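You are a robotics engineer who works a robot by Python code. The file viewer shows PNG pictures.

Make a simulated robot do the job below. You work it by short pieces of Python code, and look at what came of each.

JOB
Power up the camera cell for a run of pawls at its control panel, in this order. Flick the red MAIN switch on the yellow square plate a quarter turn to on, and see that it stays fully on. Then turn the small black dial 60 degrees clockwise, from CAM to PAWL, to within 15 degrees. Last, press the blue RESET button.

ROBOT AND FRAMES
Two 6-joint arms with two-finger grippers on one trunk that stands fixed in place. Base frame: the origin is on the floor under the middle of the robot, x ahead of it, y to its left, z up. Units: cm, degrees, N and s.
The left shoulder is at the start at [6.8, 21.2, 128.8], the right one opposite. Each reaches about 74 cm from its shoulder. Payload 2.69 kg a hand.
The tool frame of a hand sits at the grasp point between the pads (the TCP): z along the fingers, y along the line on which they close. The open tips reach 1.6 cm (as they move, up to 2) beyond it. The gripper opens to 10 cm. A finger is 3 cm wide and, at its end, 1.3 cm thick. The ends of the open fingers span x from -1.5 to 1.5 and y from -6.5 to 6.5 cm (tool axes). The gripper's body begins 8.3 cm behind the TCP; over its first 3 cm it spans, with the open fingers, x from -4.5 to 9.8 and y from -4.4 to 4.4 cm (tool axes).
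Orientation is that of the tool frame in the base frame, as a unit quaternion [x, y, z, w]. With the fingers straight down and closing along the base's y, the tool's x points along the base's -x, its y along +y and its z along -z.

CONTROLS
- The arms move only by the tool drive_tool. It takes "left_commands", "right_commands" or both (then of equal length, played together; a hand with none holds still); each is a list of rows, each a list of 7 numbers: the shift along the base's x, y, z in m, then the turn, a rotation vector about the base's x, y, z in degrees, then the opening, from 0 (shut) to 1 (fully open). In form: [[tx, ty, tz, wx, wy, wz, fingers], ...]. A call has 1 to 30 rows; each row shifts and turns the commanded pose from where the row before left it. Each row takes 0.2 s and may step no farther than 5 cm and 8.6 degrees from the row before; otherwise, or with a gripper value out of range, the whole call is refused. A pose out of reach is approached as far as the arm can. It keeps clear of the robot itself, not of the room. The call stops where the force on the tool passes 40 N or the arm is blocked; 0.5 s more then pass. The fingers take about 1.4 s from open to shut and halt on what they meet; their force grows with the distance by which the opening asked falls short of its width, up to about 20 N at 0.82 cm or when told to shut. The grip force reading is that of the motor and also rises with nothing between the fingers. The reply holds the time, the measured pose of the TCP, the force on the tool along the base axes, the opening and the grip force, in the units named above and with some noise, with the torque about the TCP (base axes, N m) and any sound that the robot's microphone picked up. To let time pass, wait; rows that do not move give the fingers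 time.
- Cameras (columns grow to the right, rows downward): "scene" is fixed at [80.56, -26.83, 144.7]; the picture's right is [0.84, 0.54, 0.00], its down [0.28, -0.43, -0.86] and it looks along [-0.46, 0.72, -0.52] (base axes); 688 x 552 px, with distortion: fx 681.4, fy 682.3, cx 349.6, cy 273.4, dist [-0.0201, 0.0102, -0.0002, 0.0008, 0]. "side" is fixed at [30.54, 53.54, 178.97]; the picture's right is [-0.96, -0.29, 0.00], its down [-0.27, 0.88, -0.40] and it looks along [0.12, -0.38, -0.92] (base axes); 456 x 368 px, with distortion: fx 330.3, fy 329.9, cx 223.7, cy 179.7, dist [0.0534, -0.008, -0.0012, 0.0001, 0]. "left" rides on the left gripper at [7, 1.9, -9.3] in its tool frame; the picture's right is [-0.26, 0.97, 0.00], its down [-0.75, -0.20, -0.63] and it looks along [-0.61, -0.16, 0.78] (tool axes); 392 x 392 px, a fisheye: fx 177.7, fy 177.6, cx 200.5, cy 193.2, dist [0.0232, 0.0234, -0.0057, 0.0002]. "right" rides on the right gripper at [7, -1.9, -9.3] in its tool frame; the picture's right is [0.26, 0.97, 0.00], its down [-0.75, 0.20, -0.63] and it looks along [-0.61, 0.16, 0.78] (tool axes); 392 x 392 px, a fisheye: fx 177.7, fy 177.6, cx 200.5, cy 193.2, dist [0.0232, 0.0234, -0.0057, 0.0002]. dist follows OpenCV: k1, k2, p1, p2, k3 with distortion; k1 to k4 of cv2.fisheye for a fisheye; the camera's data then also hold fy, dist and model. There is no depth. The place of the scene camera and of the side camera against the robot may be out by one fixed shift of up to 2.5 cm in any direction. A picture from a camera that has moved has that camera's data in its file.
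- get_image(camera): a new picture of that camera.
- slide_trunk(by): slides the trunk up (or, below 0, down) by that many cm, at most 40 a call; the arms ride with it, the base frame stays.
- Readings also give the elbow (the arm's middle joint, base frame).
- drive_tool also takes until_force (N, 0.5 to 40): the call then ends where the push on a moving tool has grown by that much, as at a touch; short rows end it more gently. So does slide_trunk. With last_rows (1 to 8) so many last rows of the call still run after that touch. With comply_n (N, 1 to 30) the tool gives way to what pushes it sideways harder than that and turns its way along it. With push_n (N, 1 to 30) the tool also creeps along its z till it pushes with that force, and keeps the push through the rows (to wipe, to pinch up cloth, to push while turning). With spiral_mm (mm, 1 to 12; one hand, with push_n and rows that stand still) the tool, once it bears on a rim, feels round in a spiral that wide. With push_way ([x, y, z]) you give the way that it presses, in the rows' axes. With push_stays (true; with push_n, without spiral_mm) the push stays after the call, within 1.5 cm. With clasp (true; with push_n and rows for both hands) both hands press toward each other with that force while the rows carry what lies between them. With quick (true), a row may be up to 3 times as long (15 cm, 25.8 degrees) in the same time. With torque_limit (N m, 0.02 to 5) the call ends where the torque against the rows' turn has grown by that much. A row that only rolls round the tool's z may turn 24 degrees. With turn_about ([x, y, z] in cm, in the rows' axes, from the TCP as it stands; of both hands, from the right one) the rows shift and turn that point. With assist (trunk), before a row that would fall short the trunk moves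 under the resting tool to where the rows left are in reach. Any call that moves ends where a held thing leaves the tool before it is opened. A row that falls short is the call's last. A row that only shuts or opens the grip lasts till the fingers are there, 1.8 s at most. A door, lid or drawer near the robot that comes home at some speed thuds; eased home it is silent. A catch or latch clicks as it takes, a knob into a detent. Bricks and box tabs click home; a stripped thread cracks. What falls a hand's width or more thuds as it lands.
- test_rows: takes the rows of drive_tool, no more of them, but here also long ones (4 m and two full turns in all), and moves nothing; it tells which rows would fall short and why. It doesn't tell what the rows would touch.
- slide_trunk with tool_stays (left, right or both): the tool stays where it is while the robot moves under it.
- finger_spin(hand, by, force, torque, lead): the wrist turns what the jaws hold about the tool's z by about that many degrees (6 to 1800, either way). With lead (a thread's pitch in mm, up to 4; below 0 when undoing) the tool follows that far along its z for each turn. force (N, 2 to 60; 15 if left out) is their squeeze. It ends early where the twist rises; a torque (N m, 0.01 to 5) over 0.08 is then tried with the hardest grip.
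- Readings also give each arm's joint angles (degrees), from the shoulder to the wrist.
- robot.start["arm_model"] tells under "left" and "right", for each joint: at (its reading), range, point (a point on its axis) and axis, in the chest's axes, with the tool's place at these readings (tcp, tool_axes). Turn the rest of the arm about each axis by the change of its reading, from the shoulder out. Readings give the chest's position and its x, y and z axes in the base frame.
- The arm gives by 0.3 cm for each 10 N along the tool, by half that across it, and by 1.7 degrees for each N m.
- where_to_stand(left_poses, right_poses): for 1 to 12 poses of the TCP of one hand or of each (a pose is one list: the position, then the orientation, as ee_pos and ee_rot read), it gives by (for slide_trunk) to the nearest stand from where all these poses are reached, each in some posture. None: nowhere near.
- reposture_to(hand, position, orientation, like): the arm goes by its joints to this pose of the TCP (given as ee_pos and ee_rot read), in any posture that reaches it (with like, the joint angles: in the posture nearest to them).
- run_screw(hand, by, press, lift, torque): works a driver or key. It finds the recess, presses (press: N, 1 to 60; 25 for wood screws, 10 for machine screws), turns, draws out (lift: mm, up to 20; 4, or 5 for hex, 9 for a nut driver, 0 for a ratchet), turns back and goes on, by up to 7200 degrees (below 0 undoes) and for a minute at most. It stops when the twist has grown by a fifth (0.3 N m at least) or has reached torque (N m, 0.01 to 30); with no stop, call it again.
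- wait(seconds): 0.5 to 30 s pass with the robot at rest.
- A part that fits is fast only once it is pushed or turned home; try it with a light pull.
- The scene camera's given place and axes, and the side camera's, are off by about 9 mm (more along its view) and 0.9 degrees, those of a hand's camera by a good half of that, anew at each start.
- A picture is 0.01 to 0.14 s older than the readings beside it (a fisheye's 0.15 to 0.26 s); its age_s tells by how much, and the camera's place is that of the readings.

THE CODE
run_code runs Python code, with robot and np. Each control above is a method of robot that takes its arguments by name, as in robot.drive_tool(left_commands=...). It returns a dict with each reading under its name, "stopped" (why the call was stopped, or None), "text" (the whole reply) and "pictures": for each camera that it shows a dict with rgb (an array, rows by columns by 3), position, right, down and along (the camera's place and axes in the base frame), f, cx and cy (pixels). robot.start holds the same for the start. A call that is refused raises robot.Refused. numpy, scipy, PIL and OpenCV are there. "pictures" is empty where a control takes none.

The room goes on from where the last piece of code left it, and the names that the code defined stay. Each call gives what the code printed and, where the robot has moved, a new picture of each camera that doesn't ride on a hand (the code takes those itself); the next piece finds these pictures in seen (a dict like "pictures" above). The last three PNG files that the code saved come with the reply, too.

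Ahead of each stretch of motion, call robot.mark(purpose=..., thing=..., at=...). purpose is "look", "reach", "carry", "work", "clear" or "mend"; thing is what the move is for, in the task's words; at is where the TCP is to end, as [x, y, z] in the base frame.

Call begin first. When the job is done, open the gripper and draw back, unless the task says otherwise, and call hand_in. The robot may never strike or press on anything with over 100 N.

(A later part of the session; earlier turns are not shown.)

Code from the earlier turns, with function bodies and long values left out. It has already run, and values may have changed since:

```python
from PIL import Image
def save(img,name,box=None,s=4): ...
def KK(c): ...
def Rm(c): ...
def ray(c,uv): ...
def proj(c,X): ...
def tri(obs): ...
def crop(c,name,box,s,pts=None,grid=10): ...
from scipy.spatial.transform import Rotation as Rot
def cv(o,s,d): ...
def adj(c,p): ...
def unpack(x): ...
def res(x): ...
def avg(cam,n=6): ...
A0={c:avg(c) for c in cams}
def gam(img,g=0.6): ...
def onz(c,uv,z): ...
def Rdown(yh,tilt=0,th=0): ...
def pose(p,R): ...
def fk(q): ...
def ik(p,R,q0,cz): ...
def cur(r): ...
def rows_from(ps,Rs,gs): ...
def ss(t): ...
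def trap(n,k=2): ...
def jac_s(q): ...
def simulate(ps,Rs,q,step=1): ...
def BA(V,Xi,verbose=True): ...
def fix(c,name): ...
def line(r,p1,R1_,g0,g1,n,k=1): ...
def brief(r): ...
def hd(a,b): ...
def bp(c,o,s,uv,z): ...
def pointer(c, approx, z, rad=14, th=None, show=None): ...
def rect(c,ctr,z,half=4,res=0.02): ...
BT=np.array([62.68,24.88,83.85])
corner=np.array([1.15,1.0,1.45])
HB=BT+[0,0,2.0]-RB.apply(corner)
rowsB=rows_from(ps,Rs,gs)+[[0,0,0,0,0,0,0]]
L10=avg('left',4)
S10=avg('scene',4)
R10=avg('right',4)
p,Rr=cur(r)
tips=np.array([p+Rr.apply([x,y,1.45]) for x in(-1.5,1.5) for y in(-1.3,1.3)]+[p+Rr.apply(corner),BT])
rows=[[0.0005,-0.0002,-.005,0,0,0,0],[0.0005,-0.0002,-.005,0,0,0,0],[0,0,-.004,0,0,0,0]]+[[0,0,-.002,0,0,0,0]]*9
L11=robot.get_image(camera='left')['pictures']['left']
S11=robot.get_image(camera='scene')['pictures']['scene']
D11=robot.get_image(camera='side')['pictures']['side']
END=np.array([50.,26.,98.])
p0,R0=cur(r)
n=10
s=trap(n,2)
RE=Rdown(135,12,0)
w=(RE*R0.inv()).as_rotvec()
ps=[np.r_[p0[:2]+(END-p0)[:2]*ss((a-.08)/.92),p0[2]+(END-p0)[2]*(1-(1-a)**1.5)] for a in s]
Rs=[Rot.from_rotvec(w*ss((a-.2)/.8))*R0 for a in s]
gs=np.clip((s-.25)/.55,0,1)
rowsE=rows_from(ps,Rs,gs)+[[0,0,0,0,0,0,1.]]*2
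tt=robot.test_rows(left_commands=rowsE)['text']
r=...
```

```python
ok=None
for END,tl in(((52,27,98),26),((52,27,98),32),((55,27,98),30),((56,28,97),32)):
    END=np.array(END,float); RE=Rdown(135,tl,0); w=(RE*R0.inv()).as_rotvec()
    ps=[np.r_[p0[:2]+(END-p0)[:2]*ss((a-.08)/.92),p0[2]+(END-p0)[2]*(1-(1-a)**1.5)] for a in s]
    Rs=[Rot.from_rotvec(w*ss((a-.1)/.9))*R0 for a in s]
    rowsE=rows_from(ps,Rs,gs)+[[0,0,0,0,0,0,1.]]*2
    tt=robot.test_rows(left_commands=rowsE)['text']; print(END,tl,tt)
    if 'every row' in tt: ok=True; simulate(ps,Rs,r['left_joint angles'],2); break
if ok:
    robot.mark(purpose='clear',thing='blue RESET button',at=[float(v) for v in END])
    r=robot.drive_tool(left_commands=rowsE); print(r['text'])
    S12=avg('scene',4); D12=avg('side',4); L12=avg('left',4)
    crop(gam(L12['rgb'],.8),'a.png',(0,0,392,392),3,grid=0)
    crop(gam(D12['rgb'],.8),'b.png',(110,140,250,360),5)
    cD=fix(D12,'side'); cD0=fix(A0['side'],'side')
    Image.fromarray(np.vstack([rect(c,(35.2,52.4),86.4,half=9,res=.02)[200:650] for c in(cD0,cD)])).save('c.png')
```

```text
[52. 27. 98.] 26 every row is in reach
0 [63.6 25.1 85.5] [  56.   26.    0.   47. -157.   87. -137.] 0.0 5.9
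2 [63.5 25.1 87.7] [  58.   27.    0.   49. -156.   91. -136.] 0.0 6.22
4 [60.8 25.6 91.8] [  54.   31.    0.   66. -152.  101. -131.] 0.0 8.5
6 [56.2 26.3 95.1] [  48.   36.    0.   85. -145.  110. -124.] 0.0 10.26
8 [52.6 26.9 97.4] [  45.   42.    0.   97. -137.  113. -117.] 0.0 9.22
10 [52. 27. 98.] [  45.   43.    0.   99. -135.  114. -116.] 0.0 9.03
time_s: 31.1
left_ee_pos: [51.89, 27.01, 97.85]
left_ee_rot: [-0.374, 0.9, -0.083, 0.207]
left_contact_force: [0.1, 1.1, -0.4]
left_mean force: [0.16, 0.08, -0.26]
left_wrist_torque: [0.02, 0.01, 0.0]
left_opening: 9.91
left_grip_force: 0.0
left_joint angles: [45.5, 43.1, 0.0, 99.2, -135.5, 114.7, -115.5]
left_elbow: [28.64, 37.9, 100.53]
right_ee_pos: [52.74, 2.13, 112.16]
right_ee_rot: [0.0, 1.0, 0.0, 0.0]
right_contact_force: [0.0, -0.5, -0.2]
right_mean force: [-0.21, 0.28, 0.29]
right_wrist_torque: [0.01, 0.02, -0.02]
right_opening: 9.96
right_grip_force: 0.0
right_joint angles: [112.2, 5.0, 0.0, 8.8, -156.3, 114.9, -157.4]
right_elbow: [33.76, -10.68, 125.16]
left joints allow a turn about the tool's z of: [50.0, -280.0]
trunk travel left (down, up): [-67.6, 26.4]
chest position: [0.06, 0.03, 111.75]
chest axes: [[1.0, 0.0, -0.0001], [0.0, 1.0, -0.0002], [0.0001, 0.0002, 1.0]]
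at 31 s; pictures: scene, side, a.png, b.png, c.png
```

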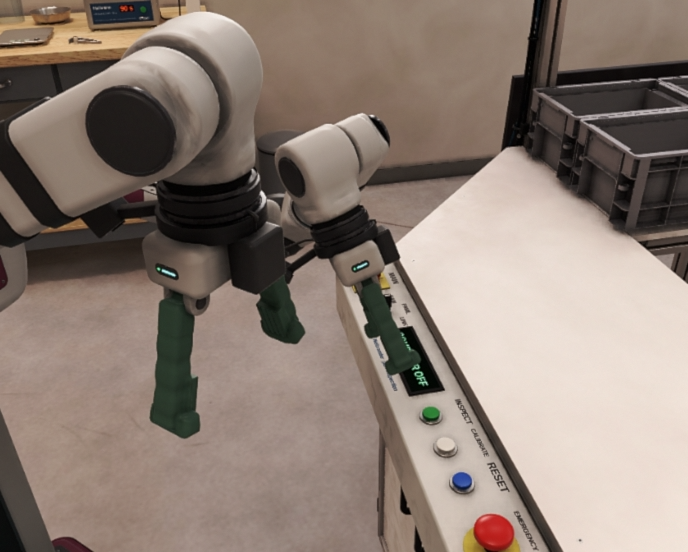

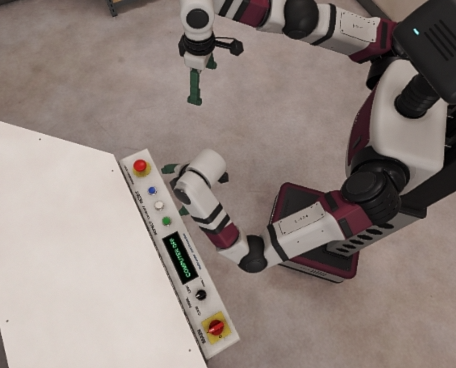

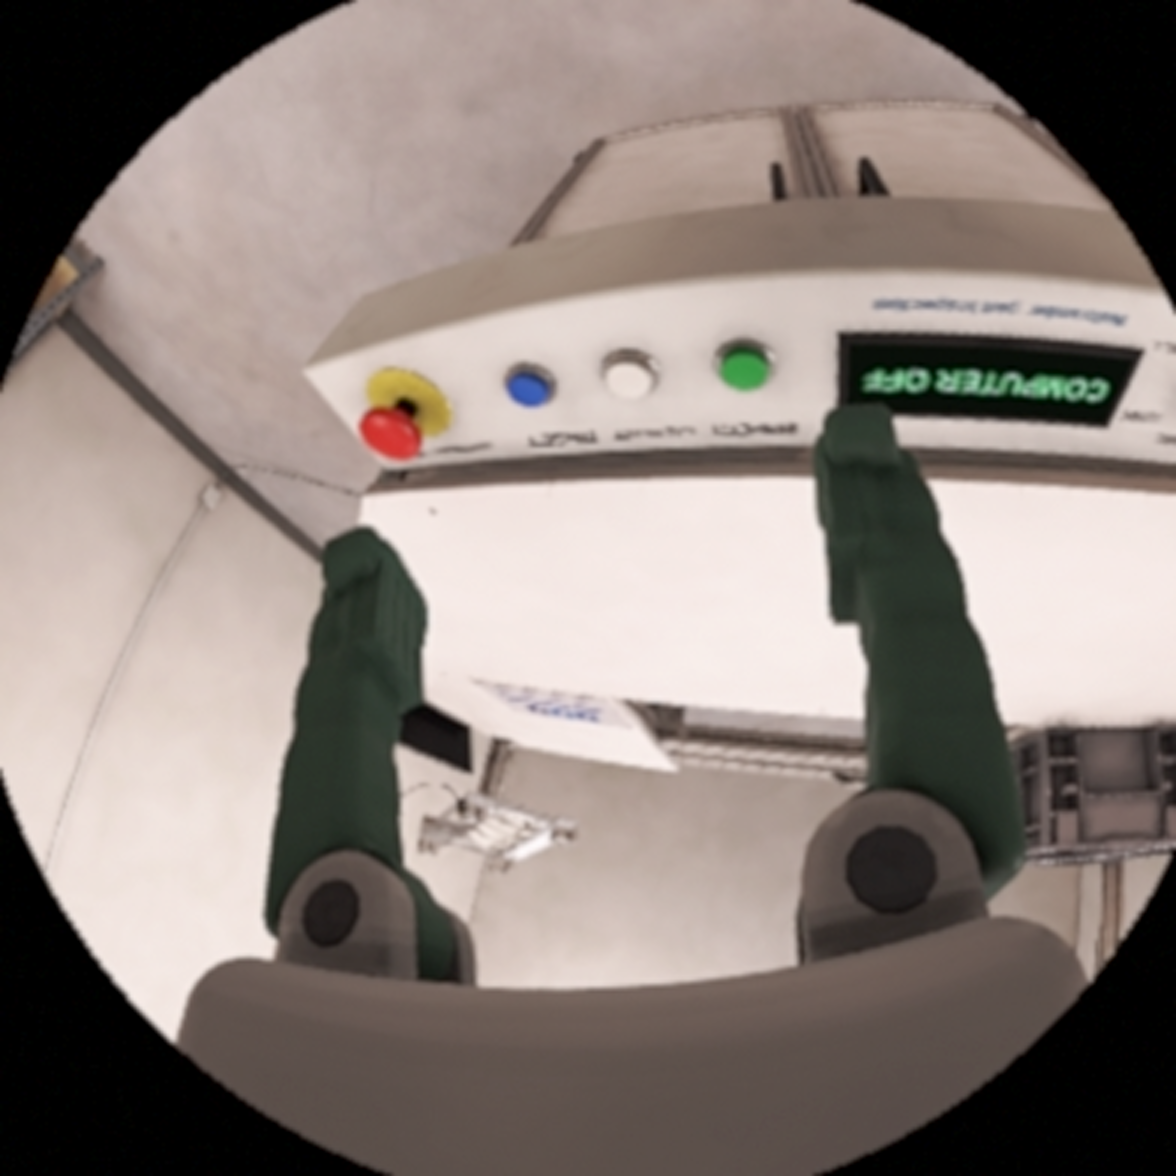

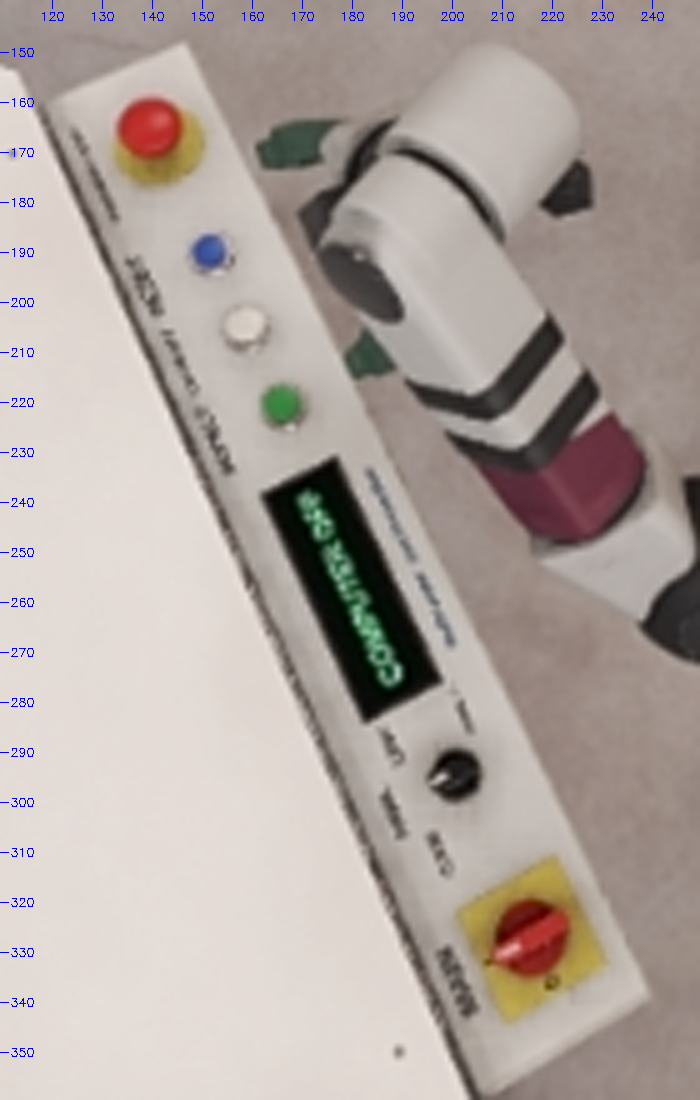

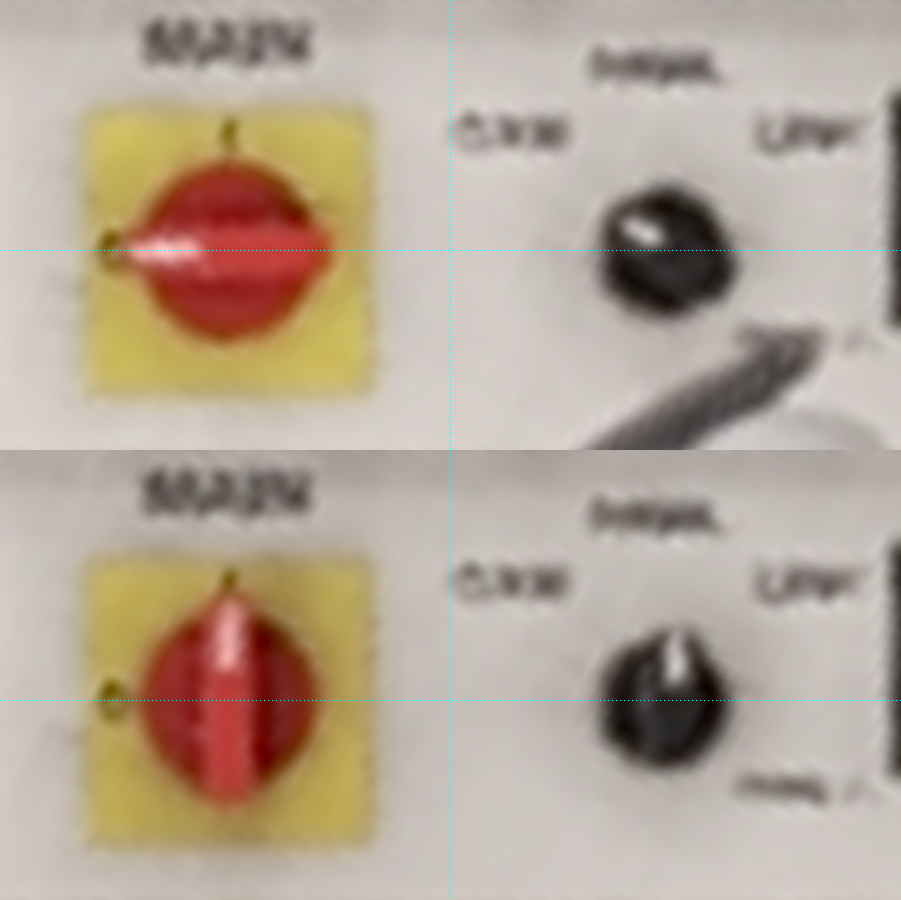

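```python
r=robot.wait(seconds=3); brief(r)
D13=avg('side',4); crop(gam(D13['rgb'],.8),'b.png',(110,140,250,360),5)
```

```text
t 34.1 p [51.91 27.   97.84] yh 132.0 F [-0.6, -0.1, -0.3] T [0.0, 0.05, -0.01] open 9.91 0.0 stop None []
at 34 s; pictures: scene, side, b.png
```

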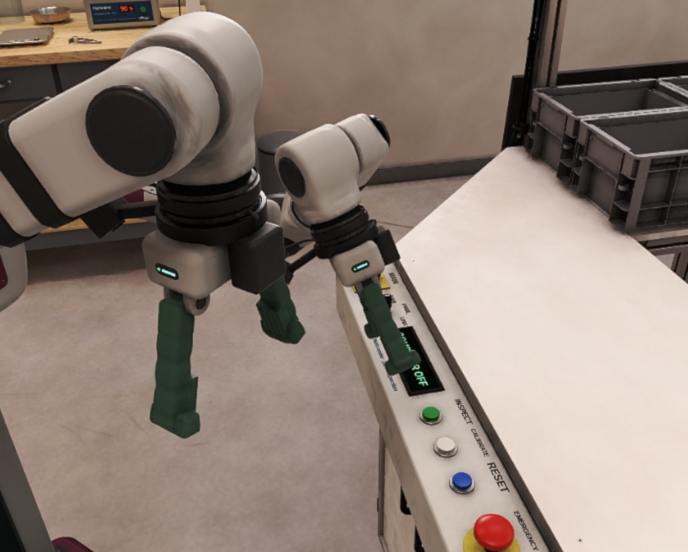

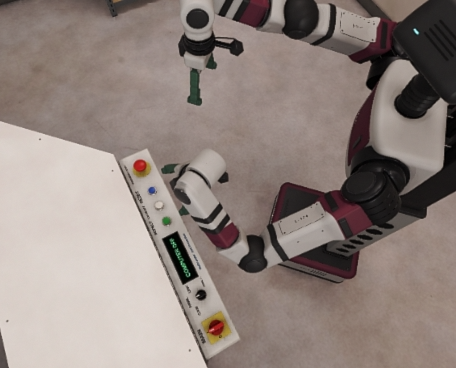

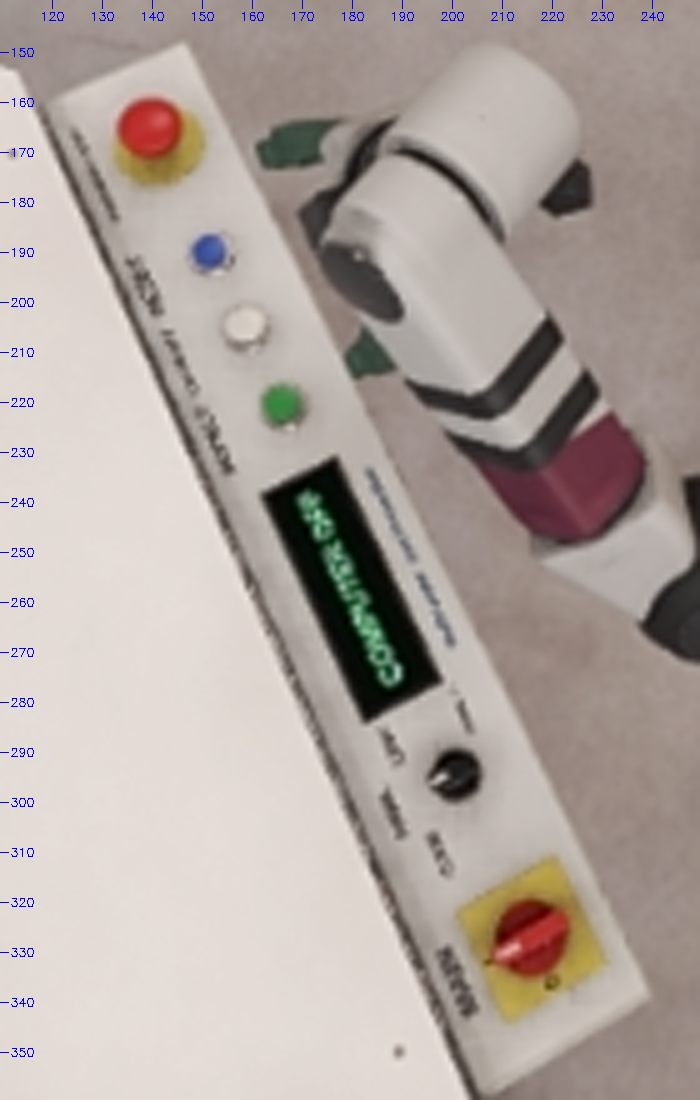

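Request:
hand_in()

```text
Handed in.
```

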